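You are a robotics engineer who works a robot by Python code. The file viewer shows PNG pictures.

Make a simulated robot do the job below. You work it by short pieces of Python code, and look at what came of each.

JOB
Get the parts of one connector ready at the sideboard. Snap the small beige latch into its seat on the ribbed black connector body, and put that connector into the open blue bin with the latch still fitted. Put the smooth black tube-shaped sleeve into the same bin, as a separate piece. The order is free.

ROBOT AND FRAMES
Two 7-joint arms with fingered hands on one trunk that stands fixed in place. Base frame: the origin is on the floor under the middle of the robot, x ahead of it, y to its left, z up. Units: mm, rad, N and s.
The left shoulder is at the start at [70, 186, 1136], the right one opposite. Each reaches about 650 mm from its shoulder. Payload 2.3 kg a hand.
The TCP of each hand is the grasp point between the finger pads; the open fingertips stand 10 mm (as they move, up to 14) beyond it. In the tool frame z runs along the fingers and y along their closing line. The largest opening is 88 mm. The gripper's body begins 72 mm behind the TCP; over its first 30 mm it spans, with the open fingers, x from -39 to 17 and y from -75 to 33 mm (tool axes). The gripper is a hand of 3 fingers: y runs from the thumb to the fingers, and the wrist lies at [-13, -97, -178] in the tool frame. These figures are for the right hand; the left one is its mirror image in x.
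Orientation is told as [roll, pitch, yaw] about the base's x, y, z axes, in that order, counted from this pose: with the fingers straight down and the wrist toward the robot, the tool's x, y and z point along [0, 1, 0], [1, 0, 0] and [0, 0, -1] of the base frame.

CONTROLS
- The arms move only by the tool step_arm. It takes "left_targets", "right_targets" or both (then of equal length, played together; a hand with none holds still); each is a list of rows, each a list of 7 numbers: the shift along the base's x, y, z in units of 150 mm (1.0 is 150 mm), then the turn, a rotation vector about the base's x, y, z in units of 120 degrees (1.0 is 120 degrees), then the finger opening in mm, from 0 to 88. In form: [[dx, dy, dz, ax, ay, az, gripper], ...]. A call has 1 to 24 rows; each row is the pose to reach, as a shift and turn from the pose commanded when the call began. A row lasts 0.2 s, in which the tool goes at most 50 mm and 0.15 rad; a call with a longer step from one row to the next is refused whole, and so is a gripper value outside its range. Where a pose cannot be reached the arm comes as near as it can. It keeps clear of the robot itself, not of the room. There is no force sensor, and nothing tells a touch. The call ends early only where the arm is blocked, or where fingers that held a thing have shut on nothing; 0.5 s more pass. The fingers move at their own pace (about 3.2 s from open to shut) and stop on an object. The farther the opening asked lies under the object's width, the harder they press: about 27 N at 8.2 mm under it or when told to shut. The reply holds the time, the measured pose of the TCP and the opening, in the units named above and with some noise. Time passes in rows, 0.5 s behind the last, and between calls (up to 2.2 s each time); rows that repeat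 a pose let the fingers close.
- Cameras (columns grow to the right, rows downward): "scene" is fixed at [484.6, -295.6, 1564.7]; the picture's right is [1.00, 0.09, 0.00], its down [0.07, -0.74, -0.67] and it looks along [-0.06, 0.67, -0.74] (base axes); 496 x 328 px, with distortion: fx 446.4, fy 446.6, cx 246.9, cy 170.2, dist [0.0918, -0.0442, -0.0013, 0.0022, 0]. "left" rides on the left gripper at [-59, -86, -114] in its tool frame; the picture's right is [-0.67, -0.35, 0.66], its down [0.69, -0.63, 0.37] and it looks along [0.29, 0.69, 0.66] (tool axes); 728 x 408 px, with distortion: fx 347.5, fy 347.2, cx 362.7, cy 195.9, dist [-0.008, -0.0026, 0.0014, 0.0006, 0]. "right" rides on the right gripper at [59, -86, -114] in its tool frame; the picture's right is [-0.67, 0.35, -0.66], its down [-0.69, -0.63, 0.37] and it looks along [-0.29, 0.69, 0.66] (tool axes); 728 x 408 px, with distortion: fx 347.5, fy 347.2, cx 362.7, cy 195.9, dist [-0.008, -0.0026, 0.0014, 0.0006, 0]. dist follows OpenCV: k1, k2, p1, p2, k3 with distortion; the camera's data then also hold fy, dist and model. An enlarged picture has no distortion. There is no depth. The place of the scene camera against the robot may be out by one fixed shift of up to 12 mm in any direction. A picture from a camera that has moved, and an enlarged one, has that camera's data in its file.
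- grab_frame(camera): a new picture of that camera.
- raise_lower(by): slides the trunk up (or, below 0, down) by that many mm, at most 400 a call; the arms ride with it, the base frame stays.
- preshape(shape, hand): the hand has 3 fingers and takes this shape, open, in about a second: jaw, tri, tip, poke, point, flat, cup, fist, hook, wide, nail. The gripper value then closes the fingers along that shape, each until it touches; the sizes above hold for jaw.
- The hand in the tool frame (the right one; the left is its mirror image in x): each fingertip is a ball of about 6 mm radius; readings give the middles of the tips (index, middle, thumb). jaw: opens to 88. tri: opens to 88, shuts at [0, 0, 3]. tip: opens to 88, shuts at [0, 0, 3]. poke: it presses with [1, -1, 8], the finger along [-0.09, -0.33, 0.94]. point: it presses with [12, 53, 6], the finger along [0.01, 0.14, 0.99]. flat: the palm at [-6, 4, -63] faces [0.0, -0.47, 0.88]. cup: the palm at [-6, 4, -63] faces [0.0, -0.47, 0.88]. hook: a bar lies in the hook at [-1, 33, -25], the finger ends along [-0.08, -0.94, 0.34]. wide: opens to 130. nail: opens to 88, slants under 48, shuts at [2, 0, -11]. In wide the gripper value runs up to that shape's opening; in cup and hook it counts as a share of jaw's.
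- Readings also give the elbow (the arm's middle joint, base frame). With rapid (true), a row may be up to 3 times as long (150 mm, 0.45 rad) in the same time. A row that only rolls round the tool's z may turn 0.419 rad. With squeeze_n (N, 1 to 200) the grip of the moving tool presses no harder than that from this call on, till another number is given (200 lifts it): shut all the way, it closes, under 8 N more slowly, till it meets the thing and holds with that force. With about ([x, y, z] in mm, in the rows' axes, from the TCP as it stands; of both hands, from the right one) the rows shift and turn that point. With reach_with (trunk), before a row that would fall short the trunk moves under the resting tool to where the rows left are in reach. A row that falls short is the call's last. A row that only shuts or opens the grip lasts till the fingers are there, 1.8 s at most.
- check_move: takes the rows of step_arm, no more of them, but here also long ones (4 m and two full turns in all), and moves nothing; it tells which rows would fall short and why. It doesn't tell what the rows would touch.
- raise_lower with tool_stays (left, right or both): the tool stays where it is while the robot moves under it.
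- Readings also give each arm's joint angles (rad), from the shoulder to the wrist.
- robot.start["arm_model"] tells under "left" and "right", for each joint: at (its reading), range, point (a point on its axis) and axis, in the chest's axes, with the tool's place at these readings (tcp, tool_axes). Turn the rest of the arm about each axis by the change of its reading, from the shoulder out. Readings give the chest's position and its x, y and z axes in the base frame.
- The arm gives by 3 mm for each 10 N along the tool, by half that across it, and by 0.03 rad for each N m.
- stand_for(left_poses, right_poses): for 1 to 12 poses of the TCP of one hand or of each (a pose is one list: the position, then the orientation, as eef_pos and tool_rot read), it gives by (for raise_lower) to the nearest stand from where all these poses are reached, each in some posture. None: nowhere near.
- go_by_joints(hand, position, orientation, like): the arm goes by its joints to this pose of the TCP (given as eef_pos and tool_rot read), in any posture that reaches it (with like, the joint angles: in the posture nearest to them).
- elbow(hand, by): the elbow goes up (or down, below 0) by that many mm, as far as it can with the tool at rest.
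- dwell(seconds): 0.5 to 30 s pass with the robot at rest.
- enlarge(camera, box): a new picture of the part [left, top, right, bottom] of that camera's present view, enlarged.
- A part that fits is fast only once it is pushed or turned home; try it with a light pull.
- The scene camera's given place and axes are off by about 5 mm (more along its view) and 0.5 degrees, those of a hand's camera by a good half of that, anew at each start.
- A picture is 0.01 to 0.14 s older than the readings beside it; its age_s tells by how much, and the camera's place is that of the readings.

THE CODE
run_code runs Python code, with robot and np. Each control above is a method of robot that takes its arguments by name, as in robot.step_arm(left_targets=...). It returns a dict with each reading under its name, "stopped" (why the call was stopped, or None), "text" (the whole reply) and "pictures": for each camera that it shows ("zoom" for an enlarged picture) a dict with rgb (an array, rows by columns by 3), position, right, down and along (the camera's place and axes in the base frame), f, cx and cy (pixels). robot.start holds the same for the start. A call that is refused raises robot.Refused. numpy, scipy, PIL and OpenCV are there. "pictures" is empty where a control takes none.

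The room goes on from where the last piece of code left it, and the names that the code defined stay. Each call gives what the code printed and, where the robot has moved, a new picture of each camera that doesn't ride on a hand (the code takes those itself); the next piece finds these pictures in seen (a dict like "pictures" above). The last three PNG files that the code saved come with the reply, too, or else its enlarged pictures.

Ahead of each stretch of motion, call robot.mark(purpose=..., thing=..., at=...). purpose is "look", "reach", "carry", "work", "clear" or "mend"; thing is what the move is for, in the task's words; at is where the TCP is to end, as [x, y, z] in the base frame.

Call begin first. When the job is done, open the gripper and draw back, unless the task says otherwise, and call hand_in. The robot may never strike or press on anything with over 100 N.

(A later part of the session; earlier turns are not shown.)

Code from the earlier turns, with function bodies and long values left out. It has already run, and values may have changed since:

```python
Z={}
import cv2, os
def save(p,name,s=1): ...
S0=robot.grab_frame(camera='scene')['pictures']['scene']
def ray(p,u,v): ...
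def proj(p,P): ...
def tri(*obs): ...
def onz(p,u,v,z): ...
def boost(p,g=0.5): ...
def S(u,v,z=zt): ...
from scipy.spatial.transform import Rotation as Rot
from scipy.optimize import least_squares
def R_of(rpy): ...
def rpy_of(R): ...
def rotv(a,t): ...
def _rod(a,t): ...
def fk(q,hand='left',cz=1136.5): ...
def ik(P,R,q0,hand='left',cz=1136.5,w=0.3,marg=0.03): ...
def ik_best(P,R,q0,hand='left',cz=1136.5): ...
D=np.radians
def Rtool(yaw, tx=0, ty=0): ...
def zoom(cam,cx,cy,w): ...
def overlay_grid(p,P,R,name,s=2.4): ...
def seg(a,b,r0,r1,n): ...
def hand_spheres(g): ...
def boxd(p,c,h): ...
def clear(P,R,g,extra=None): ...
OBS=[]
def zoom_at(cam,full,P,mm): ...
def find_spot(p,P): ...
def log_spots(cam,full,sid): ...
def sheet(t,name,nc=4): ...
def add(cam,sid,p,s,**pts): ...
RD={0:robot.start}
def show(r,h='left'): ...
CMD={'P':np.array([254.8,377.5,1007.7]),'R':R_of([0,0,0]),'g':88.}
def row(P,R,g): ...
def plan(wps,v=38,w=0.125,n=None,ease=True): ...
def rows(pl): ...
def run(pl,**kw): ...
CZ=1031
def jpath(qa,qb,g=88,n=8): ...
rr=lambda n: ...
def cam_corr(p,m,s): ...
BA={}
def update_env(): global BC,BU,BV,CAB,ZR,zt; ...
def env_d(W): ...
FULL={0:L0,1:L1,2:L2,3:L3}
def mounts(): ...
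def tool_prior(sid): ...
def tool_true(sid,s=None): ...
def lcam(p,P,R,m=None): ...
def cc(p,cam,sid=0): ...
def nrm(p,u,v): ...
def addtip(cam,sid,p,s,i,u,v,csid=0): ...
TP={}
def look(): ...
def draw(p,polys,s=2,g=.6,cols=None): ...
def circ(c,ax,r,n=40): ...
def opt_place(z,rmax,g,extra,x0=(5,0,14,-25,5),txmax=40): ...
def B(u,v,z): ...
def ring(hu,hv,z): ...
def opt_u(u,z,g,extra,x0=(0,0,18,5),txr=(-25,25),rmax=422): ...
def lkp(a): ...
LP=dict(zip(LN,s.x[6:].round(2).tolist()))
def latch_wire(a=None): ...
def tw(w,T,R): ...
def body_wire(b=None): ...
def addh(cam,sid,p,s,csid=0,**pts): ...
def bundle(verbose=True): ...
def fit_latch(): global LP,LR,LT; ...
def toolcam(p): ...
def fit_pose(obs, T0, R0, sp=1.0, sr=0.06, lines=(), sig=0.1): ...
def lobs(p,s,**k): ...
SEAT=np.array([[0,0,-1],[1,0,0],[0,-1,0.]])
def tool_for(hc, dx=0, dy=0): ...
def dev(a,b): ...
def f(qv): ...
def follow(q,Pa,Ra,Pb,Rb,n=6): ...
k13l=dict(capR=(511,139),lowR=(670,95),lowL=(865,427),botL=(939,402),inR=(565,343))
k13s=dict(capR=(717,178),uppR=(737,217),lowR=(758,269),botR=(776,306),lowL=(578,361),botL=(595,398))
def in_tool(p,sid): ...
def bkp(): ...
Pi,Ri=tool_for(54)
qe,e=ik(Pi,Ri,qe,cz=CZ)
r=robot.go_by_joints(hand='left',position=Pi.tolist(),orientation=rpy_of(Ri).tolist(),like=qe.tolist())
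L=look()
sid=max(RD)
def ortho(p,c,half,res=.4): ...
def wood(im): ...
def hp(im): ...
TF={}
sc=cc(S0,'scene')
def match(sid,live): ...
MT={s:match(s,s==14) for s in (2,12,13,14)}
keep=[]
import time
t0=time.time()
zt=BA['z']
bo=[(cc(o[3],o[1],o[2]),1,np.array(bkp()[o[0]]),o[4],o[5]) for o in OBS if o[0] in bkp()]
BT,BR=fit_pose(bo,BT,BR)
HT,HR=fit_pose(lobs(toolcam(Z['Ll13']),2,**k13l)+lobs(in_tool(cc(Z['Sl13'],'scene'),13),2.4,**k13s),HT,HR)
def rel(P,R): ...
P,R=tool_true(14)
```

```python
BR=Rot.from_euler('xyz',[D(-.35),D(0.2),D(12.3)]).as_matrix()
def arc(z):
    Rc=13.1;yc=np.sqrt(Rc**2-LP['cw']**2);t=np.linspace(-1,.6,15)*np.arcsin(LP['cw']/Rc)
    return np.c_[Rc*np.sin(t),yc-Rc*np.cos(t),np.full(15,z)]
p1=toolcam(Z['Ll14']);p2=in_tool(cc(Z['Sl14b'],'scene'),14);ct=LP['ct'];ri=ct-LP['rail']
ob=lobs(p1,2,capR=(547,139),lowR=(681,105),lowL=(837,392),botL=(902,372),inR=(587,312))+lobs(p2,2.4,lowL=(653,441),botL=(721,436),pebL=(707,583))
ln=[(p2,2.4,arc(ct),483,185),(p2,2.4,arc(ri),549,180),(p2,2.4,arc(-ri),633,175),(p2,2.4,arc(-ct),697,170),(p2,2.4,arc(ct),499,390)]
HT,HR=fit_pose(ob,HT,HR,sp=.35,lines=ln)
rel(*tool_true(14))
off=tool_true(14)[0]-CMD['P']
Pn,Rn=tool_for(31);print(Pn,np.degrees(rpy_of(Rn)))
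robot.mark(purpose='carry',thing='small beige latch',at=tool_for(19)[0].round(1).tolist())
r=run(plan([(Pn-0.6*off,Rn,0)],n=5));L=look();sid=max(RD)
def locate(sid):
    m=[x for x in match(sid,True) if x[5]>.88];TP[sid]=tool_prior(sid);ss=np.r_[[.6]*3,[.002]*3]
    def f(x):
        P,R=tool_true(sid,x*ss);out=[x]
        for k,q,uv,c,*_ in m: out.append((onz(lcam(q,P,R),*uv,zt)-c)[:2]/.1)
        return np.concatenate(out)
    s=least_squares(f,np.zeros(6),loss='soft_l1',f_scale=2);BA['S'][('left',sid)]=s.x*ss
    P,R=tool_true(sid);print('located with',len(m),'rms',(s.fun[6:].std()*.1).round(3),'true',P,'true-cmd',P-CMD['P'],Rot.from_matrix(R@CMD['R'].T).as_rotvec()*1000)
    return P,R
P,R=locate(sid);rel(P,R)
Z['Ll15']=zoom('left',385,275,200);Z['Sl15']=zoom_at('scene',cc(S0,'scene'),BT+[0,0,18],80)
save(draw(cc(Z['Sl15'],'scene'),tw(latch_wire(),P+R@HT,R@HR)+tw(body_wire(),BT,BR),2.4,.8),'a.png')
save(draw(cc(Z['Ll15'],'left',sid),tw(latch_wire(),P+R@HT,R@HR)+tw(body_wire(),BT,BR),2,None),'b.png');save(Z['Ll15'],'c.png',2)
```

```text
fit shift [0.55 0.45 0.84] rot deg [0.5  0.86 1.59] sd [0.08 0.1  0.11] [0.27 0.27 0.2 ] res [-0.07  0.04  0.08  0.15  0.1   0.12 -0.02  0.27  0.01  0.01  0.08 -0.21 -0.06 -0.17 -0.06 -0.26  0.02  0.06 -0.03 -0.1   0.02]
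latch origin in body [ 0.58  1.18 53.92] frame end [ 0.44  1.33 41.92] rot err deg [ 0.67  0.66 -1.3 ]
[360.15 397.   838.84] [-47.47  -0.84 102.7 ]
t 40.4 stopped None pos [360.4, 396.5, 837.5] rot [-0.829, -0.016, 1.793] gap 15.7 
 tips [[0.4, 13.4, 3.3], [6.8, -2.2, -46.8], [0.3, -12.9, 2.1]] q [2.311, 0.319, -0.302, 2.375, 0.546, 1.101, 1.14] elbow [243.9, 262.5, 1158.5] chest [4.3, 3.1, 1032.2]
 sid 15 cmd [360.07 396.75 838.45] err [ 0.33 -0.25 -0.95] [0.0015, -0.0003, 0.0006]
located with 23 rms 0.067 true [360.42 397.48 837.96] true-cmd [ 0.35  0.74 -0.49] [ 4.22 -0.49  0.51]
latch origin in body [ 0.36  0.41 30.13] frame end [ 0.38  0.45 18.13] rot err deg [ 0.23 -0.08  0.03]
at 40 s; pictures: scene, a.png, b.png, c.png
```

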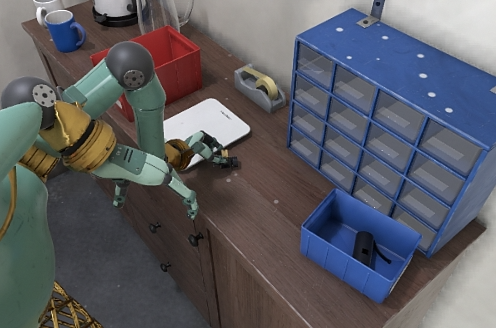

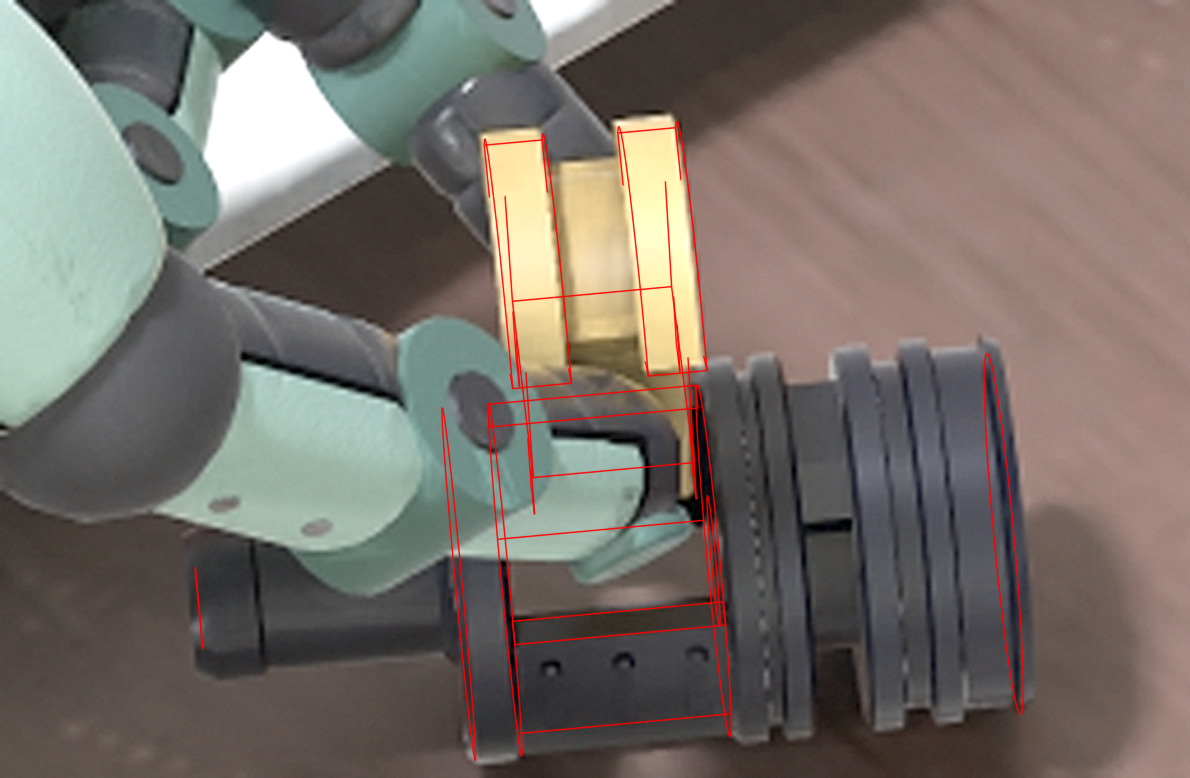

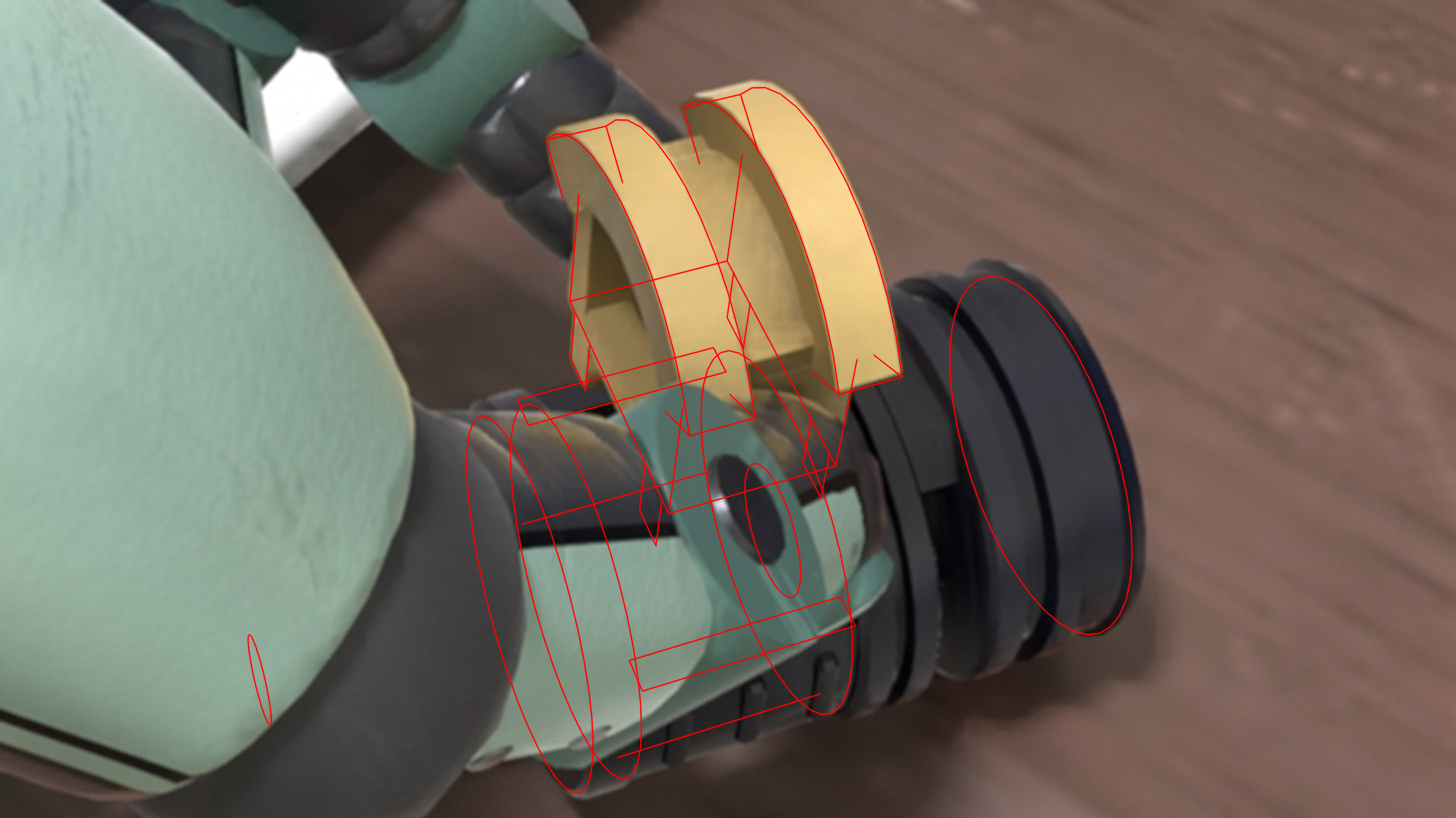

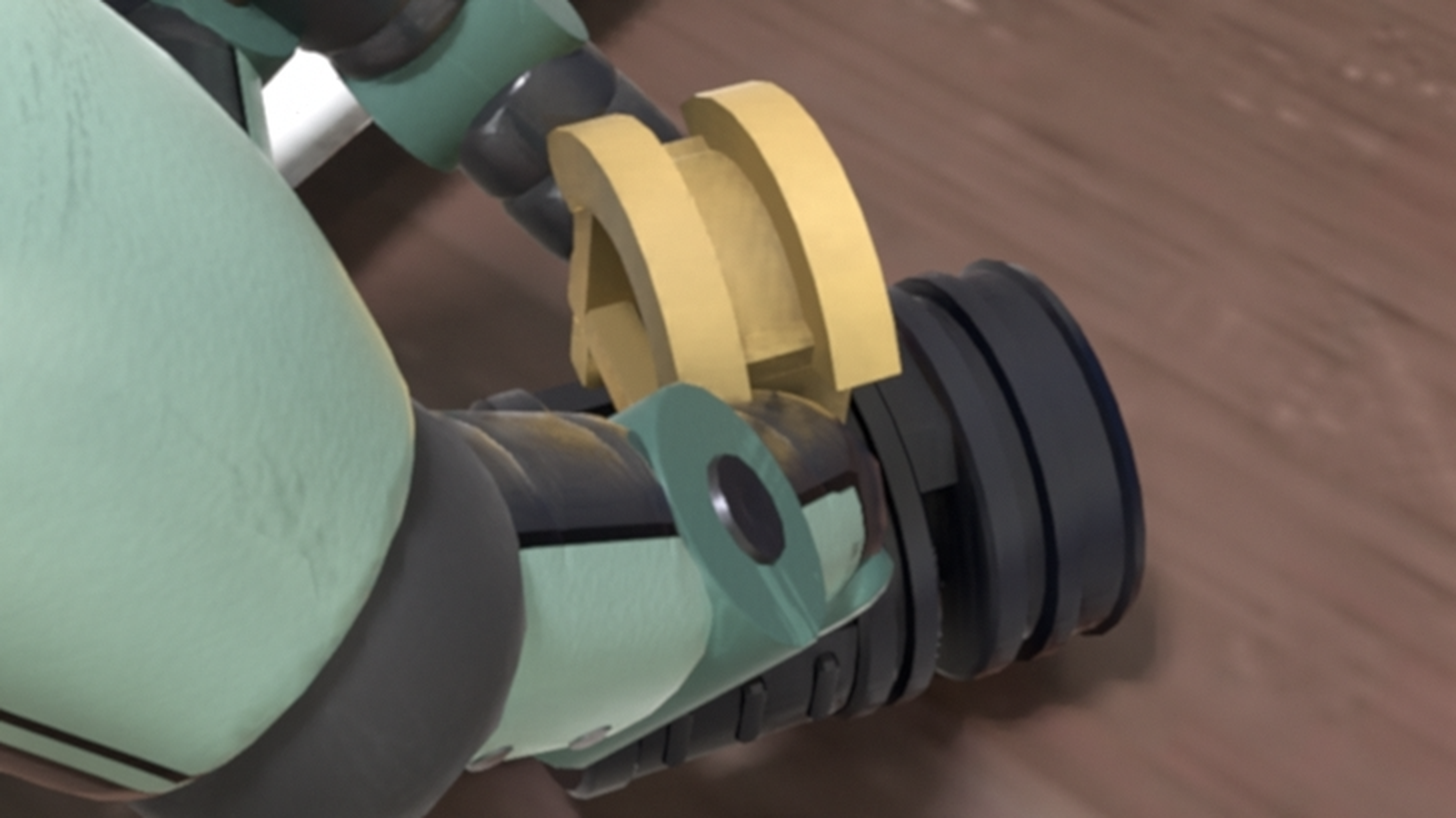

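```python
Pn=CMD['P']+BR@[-0.25,-0.45,-12.6]
robot.mark(purpose='carry',thing='small beige latch',at=Pn.round(1).tolist())
r=run(plan([(Pn,Rn,0)],n=6));L=look();sid=max(RD)
P,R=locate(sid);rel(P,R)
def views(tag,wires=True):
    sid=max(RD);P,R=tool_true(sid)
    Z['Ll'+tag]=zoom_at('left',cc(FULL[sid],'left',sid),BT+[0,0,12],95);Z['Sl'+tag]=zoom_at('scene',cc(S0,'scene'),BT+[0,0,12],80)
    w=(tw(latch_wire(),P+R@HT,R@HR) if wires else [])+tw(body_wire(),BT,BR)
    save(draw(cc(Z['Sl'+tag],'scene'),w,2.4,.7),'a.png');save(draw(cc(Z['Ll'+tag],'left',sid),w,2,.8),'b.png')
views('16')
```

```text
t 42.0 stopped None pos [360.9, 394.8, 825.5] rot [-0.829, -0.02, 1.793] gap 15.6 
 tips [[0.4, 13.4, 3.3], [6.8, -2.2, -46.8], [1.1, -12.8, 1.8]] q [2.244, 0.332, -0.274, 2.347, 0.546, 1.133, 1.159] elbow [251.5, 267.3, 1149.8] chest [3.8, 2.6, 1032.2]
 sid 16 cmd [359.89 396.17 825.86] err [ 1.01 -1.37 -0.36] [0.0054, 0.0006, 0.0006]
located with 19 rms 0.067 true [360.89 395.81 826.26] true-cmd [ 1.   -0.36  0.4 ] [ 4.95  0.32 -0.44]
latch origin in body [ 0.51 -1.27 18.41] frame end [ 0.52 -1.21  6.41] rot err deg [ 0.28 -0.04 -0.02]
at 42 s; pictures: scene, a.png, b.png
```

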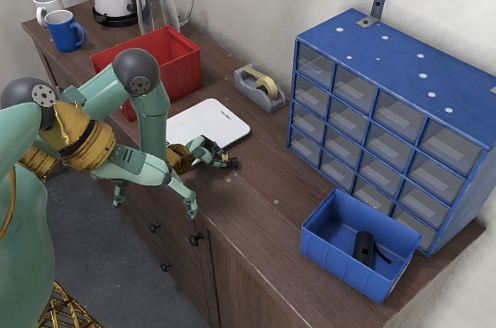

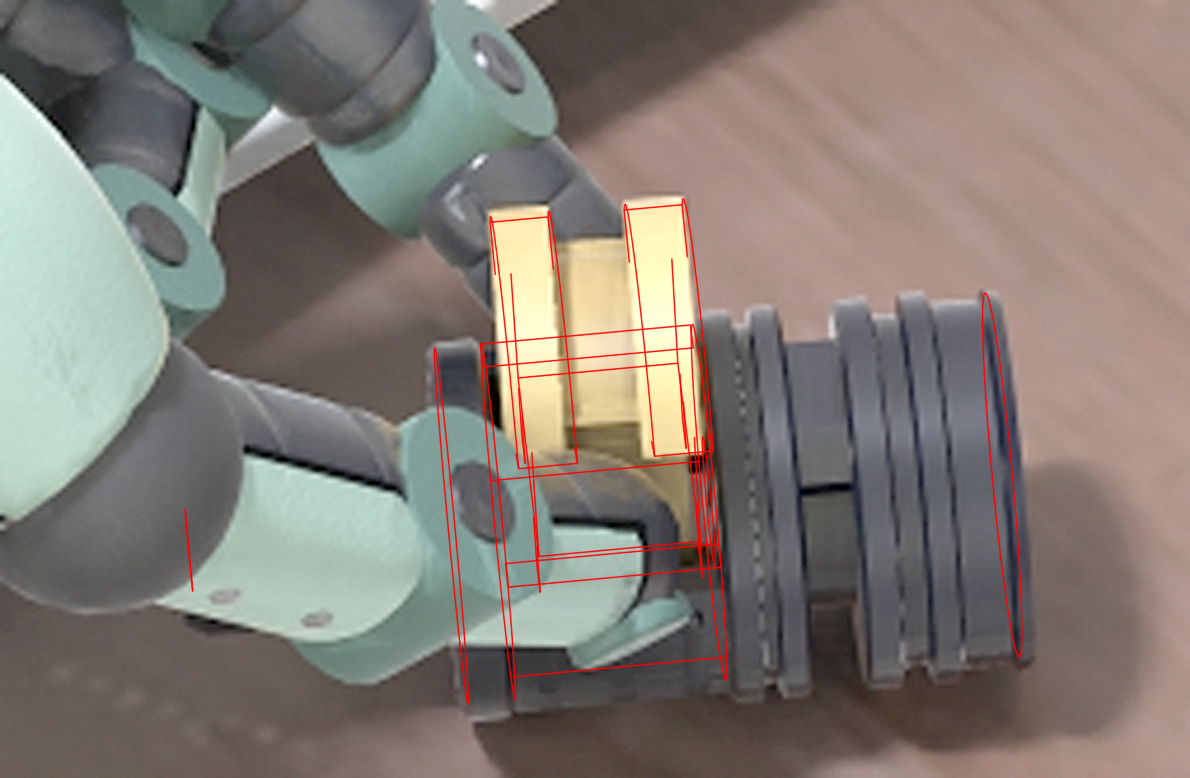

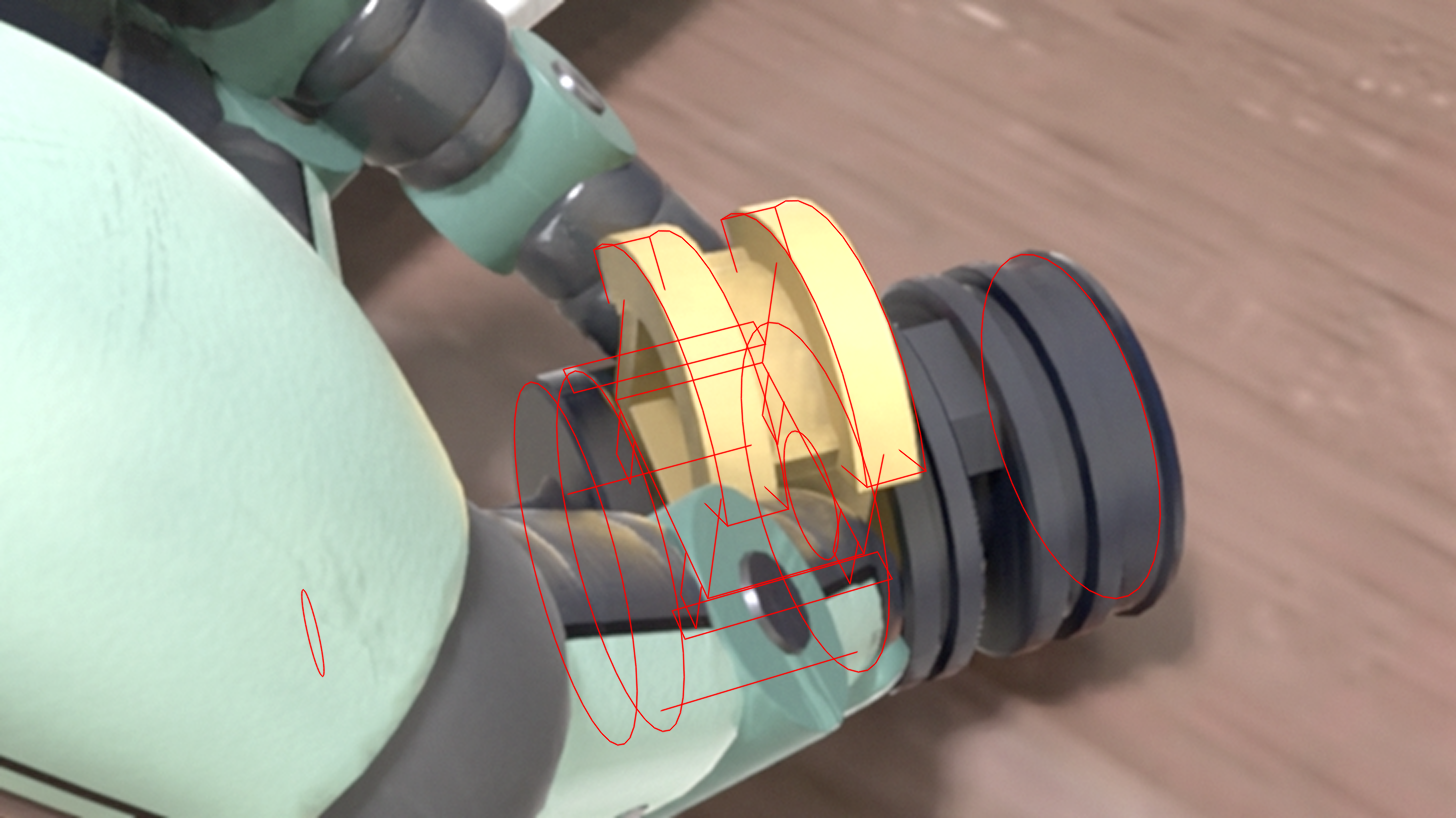

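```python
robot.mark(purpose='carry',thing='small beige latch',at=CMD['P'].round(1).tolist())
Pn=CMD['P']+[0,0,-0.8]
r=run([(Pn,Rn,0),(Pn,Rn,22)]);L=look();sid=max(RD)
P,R=locate(sid);rel(P,R);views('17')
```

```text
t 43.1 stopped None pos [361.2, 395.0, 825.1] rot [-0.829, -0.019, 1.792] gap 20.2 
 tips [[0.0, 16.5, 2.7], [7.3, -3.1, -46.5], [0.7, -15.1, 1.7]] q [2.244, 0.333, -0.274, 2.347, 0.545, 1.133, 1.159] elbow [251.5, 267.3, 1149.8] chest [4.3, 2.9, 1032.1]
 sid 17 cmd [359.89 396.17 825.06] err [ 1.31 -1.17  0.04] [0.0044, 0.0004, -0.0004]
located with 18 rms 0.054 true [361.21 395.92 825.7 ] true-cmd [ 1.32 -0.25  0.64] [ 3.92  0.33 -0.43]
latch origin in body [ 0.86 -1.22 17.85] frame end [ 0.86 -1.17  5.85] rot err deg [ 0.22 -0.03 -0.02]
at 43 s; pictures: scene, a.png, b.png
```

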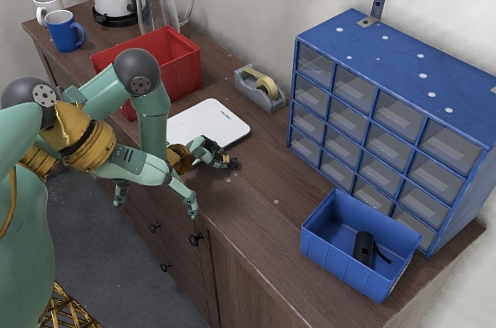

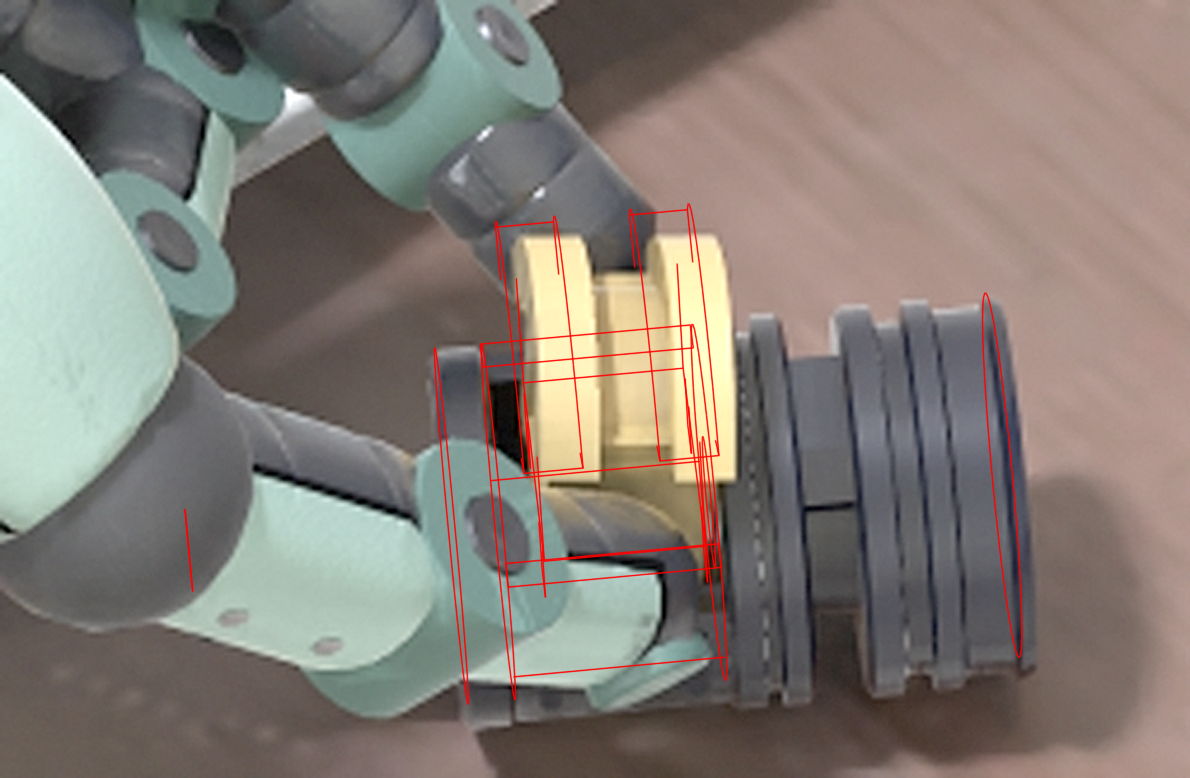

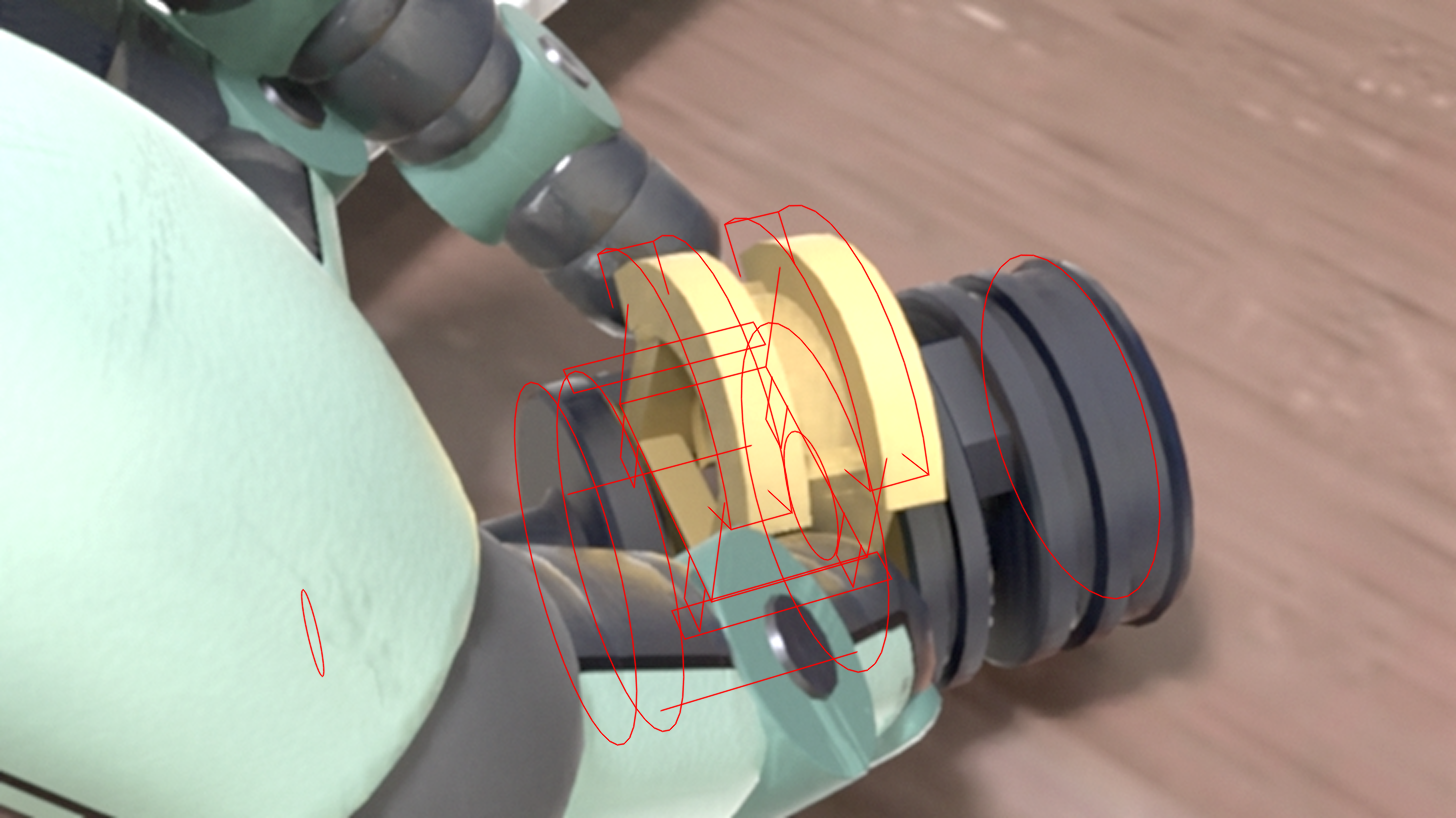

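```python
BT0,BR0=BT.copy(),BR.copy()
def rolled(deg,dx=0,yaw=0):
    R=rotv([0,0,1],D(yaw))@BR0
    return BT0+BR0@[dx,-12.5*D(deg),0],R@rotv([1,0,0],D(deg))
p1=cc(Z['Ll17'],'left',17);p2=cc(Z['Sl17'],'scene')
T17,Q17=fit_pose(lobs(p1,2,capR=(613,275),lowR=(741,256),lowL=(887,510),botL=(947,501),uppL=(811,525),inR=(637,441))+lobs(p2,2.4,lowL=(676,483),botL=(736,480),uppL=(600,484)),P+R@HT+[0,0,-1],R@HR,sp=1.0,sr=.3)
BT,BR=rolled(8,.25)
def rel2(T,Q): print('latch origin in body',BR.T@(T-BT),'frame end',BR.T@(T+Q@[0,12,0]-BT),'rot err deg',np.degrees(Rot.from_matrix(BR.T@Q@SEAT.T).as_rotvec()))
rel2(T17,Q17)
w=tw(latch_wire(),T17,Q17)+tw(body_wire(),BT,BR)
save(draw(p2,w,2.4,.6),'a.png');save(draw(p1,w,2,.7),'b.png')
print('tips in body',(np.array(RD[17]['left_fingertips'])@R.T+P-BT)@BR)
```

```text
fit shift [ 1.13 -0.64 -0.61] rot deg [-4.38  6.31  0.07] sd [0.05 0.14 0.17] [0.34 0.5  0.23] res [ 0.1  -0.05 -0.16 -0.    0.06  0.06 -0.15 -0.08  0.06  0.07  0.11  0.02  0.04 -0.06 -0.05  0.12 -0.02 -0.1 ]
latch origin in body [ 1.58  1.93 16.13] frame end [ 0.1  -0.28  4.43] rot err deg [-10.7    7.07  -0.43]
tips in body [[ -0.71  18.24   8.72]
 [-41.88   1.68  38.54]
 [ -1.72 -13.14  12.5 ]]
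at 43 s; pictures: a.png, b.png
```

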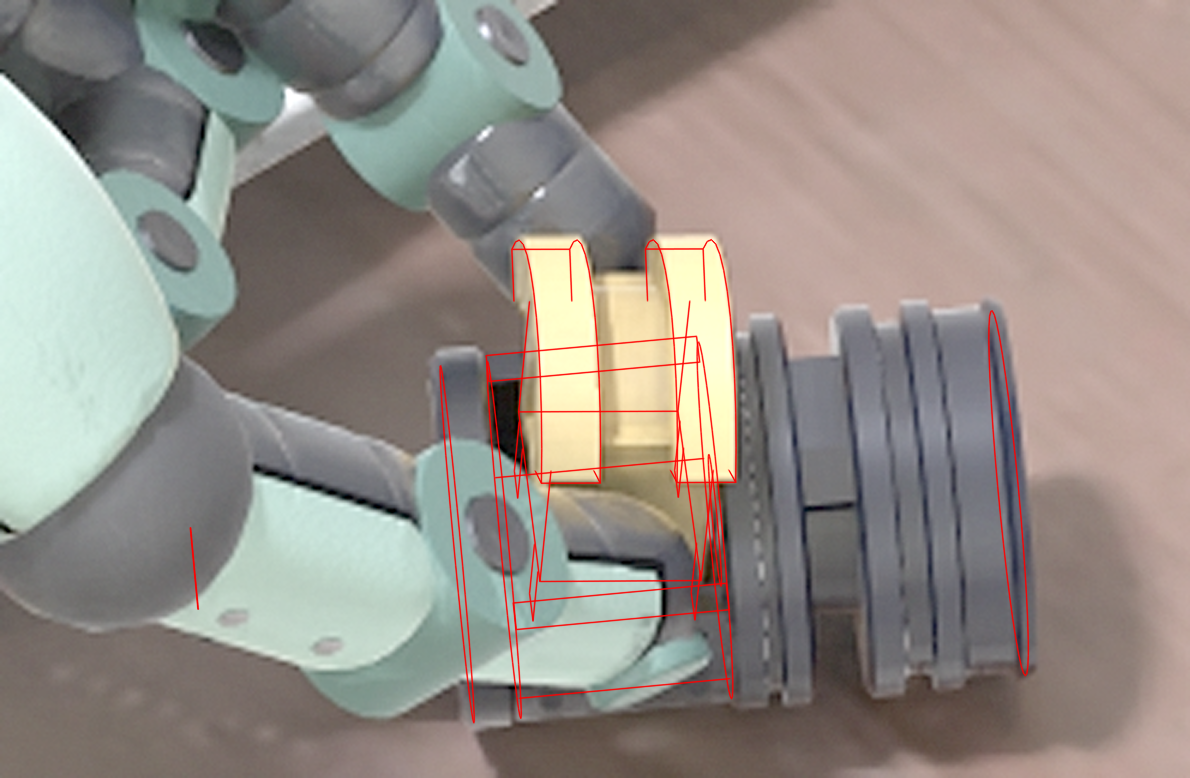

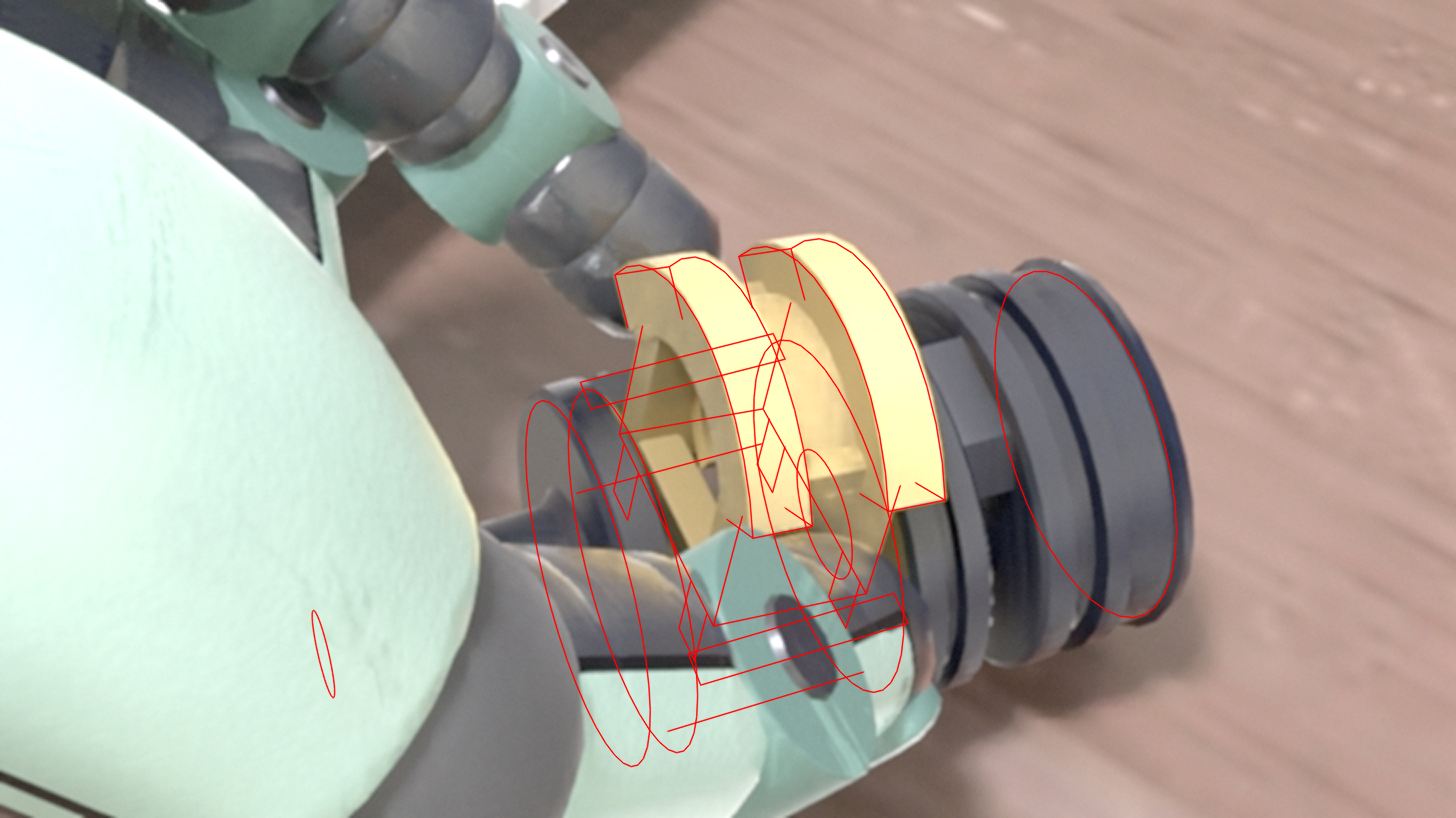

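```python
Pn=CMD['P']+BR0@[-1.2,0.6,0.5]
r=run([(Pn,Rn,22),(Pn,Rn,32)]);L=look();sid=max(RD)
P,R=locate(sid);views('18',False)
save(boost(Z['Sl18'],.6),'a.png',2.4);save(boost(Z['Ll18'],.7),'b.png',2)
```

```text
t 44.1 stopped None pos [359.6, 396.3, 825.9] rot [-0.829, -0.019, 1.792] gap 31.6 
 tips [[-0.5, 21.7, 3.2], [7.3, -3.4, -41.4], [1.3, -23.4, 1.6]] q [2.248, 0.335, -0.279, 2.353, 0.539, 1.134, 1.161] elbow [251.5, 267.3, 1149.8] chest [4.3, 2.9, 1032.2]
 sid 18 cmd [358.6  396.51 825.56] err [ 1.   -0.21  0.34] [0.0044, 0.0004, -0.0004]
located with 21 rms 0.061 true [360.24 396.6  826.29] true-cmd [1.64 0.09 0.73] [ 4.11  0.32 -0.41]
at 44 s; pictures: scene, a.png, b.png
```

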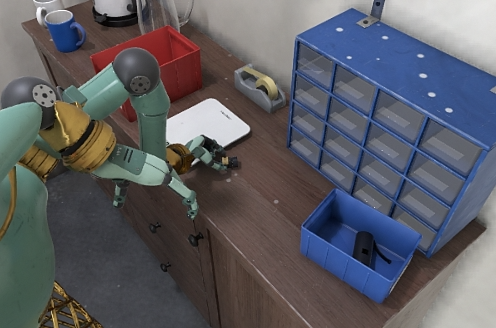

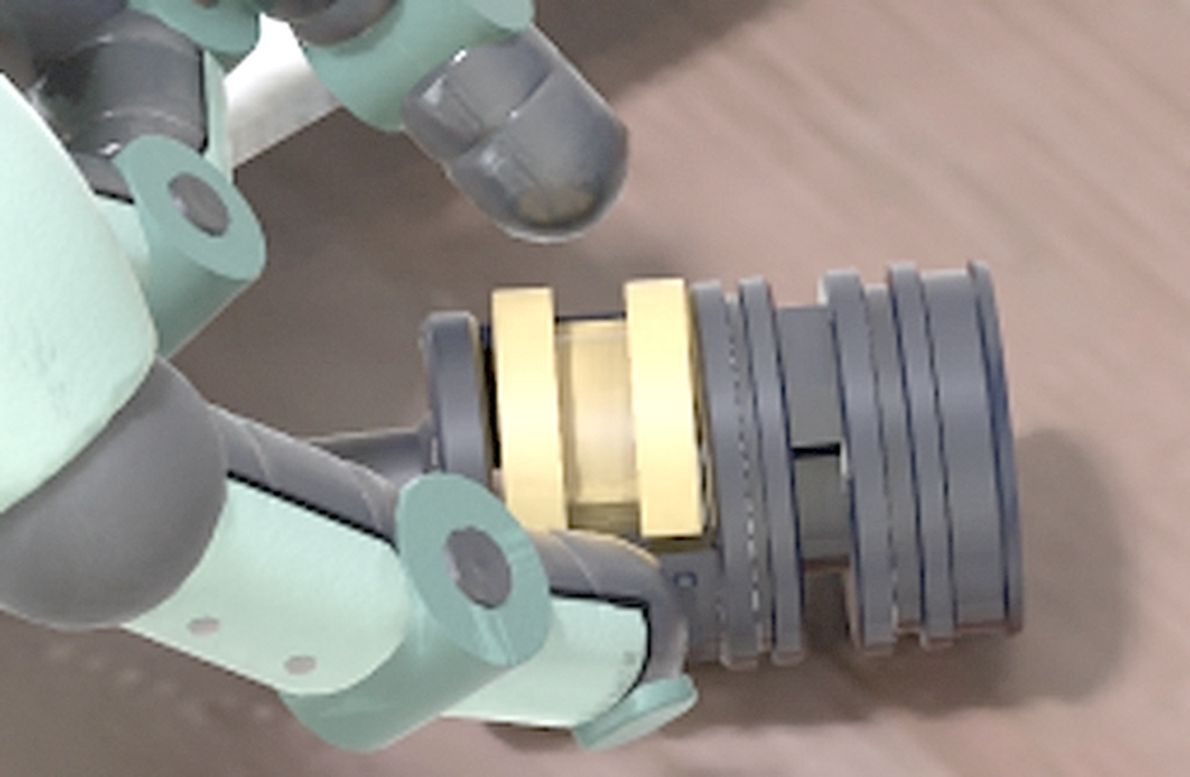

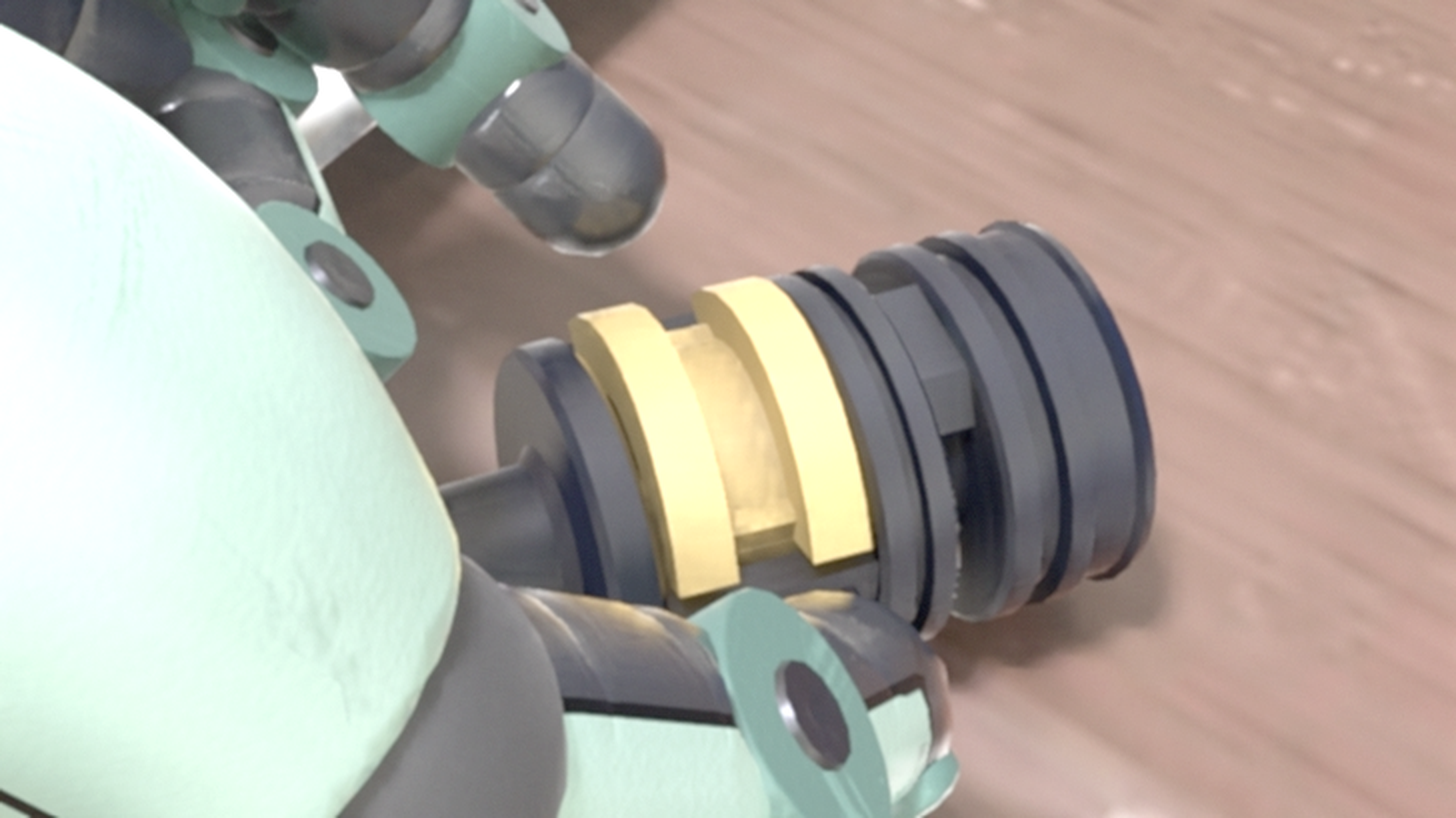

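```python
p1=cc(Z['Ll18'],'left',18);p2=cc(Z['Sl18'],'scene')
BR=BR0@rotv([1,0,0],D(.8));BT=BT0+BR0@[-0.25,1.5,0]
T18,Q18=fit_pose(lobs(p1,2,capR=(569,322),lowR=(692,297),lowL=(814,565),botL=(874,549),uppL=(740,582),capL=(678,599))+lobs(p2,2.4,lowL=(641,538),botL=(703,534)),BT+[0,0,8],BR@SEAT,sp=1.0,sr=.1)
rel2(T18,Q18);print(T18)
w=tw(latch_wire(),T18,Q18)[:4]+tw(body_wire(),BT,BR)
save(draw(p2,w,2.4,.6),'a.png');save(draw(p1,w,2,.7),'b.png')
print('tips in body',(np.array(RD[18]['left_fingertips'])@R.T+P-BT)@BR)
q=np.array(RD[18]['left_joint angles'])
for yaw,tx in ((102,-47),(102,-30),(102,-15),(102,0),(60,-15),(12,0),(12,-20)):
    qq,e=follow(q,CMD['P'],CMD['R'],BT+[0,0,24],Rtool(yaw,tx));print(yaw,tx,qq,round(e,2),fk(qq,cz=CZ)[2][3].round())
```

```text
fit shift [ 0.91 -1.46 -0.39] rot deg [-0.26 -0.34 -2.5 ] sd [0.05 0.15 0.19] [0.4  0.72 0.23] res [ 0.04  0.04 -0.   -0.05  0.04 -0.04 -0.17  0.08 -0.07  0.1   0.16 -0.06  0.14 -0.06 -0.13 -0.04]
latch origin in body [ 0.55 -1.56  7.63] frame end [ 0.61 -1.63 -4.37] rot err deg [-0.32 -0.29 -2.5 ]
[363.52 397.7  820.7 ]
tips in body [[ -0.35  19.84  11.66]
 [-38.42  -5.78  35.64]
 [ -2.45 -25.27  10.92]]
102 -47 [ 2.33  0.34 -0.32  2.34  0.52  1.04  1.12] 0.0 [ 240.  268. 1161.]
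102 -30 [ 2.39  0.11 -0.42  2.2   0.84  0.51  0.75] 0.0 [ 240.  219. 1182.]
102 -15 [ 2.11 -0.31 -0.82  1.99  0.95 -0.21  0.77] 0.0 [ 269.  132. 1132.]
102 0 [ 1.94 -0.34 -1.02  1.72  0.68 -0.64  0.96] 0.0 [ 282.  129. 1100.]
60 -15 [ 2.54  0.31 -0.62  2.14 -0.19  0.36  0.71] 0.0 [ 206.  269. 1196.]
12 0 [ 2.4   0.27 -0.82  1.96 -1.31  0.66  1.01] 0.0 [ 227.  262. 1179.]
12 -20 [ 2.26  0.44 -0.93  1.71 -1.54  1.07  1.38] 0.0 [ 232.  299. 1148.]
at 44 s; pictures: a.png, b.png
```

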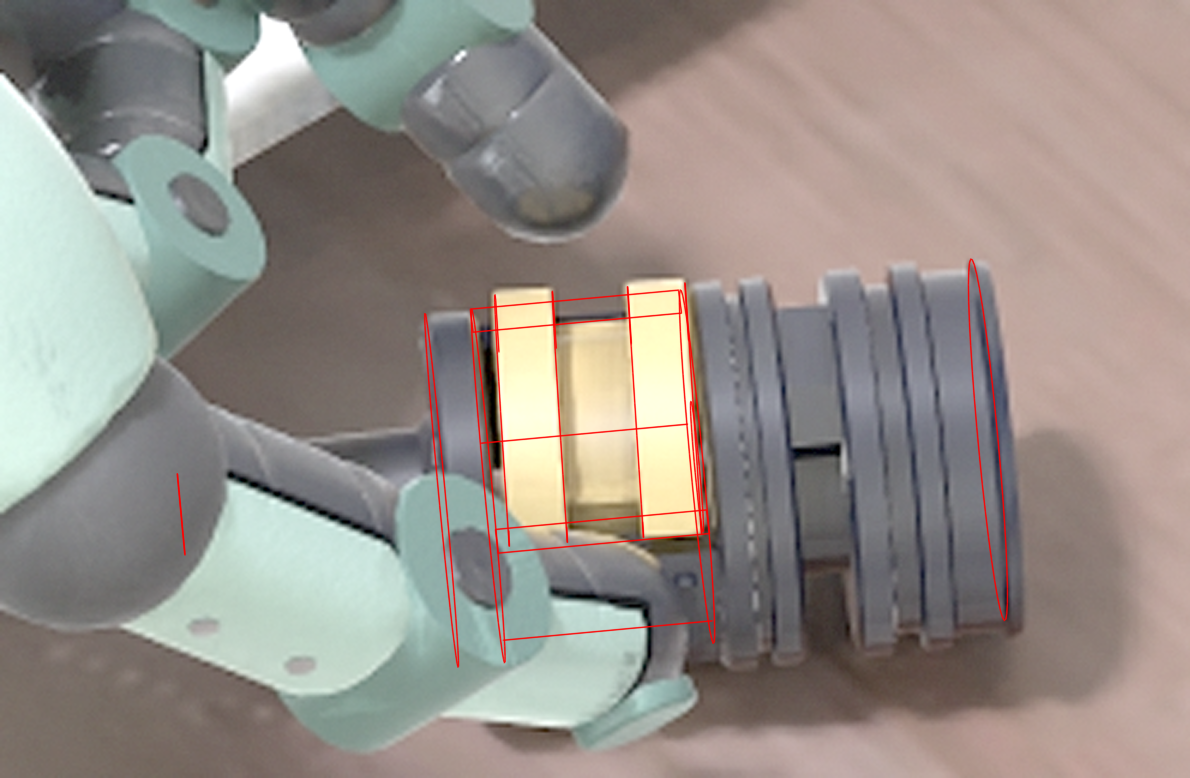

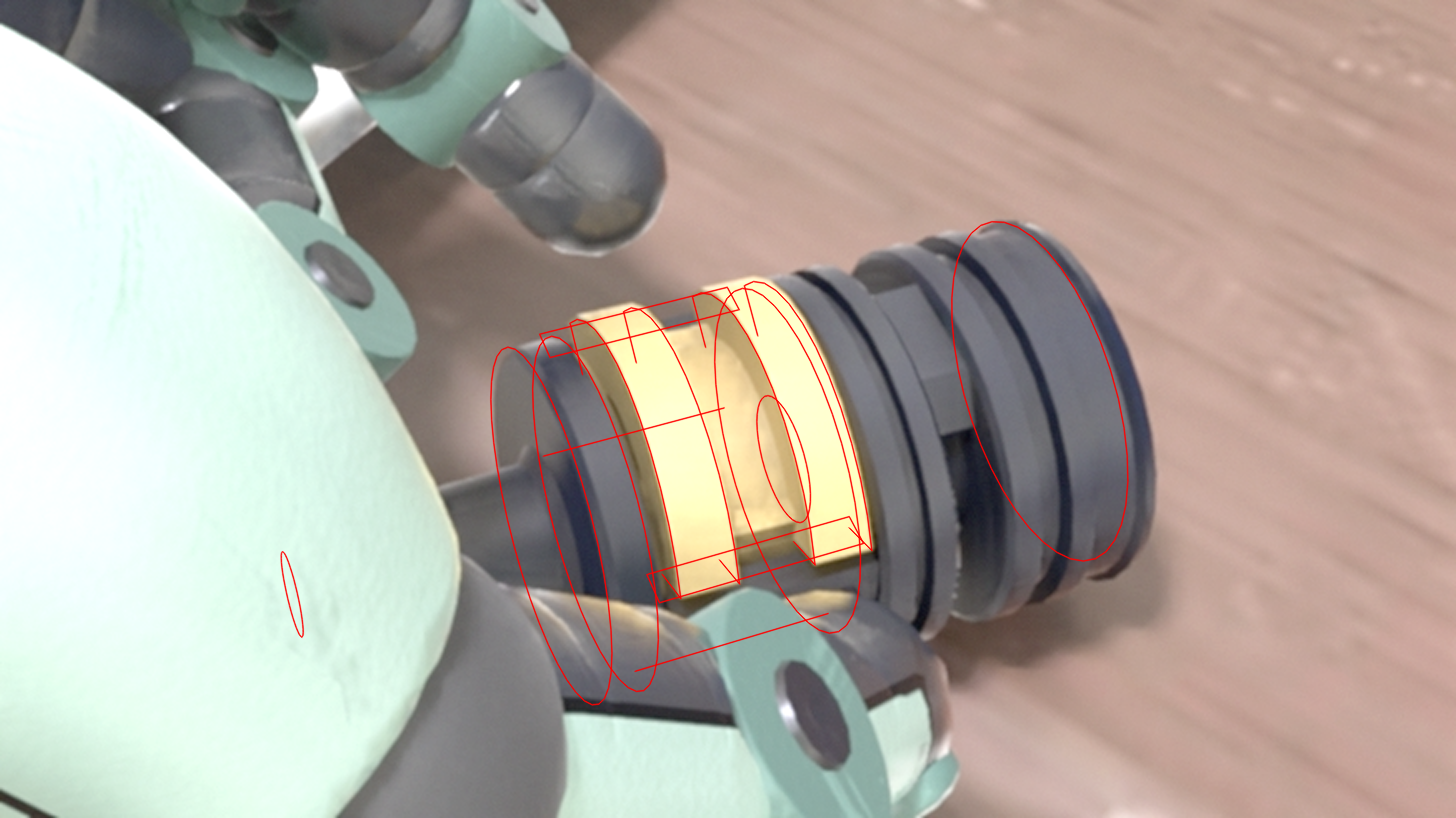

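```python
BT,BR=BT0.copy(),BR0.copy()
Rp=Rtool(102.3,-28)
C0=np.array([T18[0],T18[1],832.5]);P0=C0-3*Rp[:,2]
robot.mark(purpose='work',thing='small beige latch',at=(P0-[0,0,6]).round(1).tolist())
off=np.array([1.0,0.0,0.3])
pl=plan([(CMD['P']+[0.5,0,14],Rtool(102.5,-41),24),(P0+[0,0,6]-off,Rp,0)],n=6);pl.append(pl[-1])
r=run(pl,squeeze_n=20);L=look();sid=max(RD)
P,R=locate(sid);print('tips in body',(np.array(r['left_fingertips'])@R.T+P-BT)@BR)
views('19',False)
```

```text
t 45.9 stopped None pos [361.1, 397.0, 840.0] rot [-0.489, 0.005, 1.782] gap 0.1 
 tips [[-1.0, 3.6, 2.8], [6.9, -2.7, -38.6], [-0.4, -7.3, 2.9]] q [2.416, 0.072, -0.436, 2.211, 0.915, 0.461, 0.677] elbow [236.5, 214.8, 1189.0] chest [4.3, 2.8, 1032.2]
 sid 19 cmd [361.15 397.4  840.85] err [-0.05 -0.4  -0.85] [-0.0048, -0.0014, -0.0035]
located with 22 rms 0.07 true [362.55 397.98 840.75] true-cmd [ 1.41  0.58 -0.1 ] [-1.88 -0.88 -3.65]
tips in body [[  1.56   3.79  25.67]
 [-25.    -2.55  58.39]
 [  1.04  -7.11  25.26]]
at 46 s; pictures: scene, a.png, b.png
```

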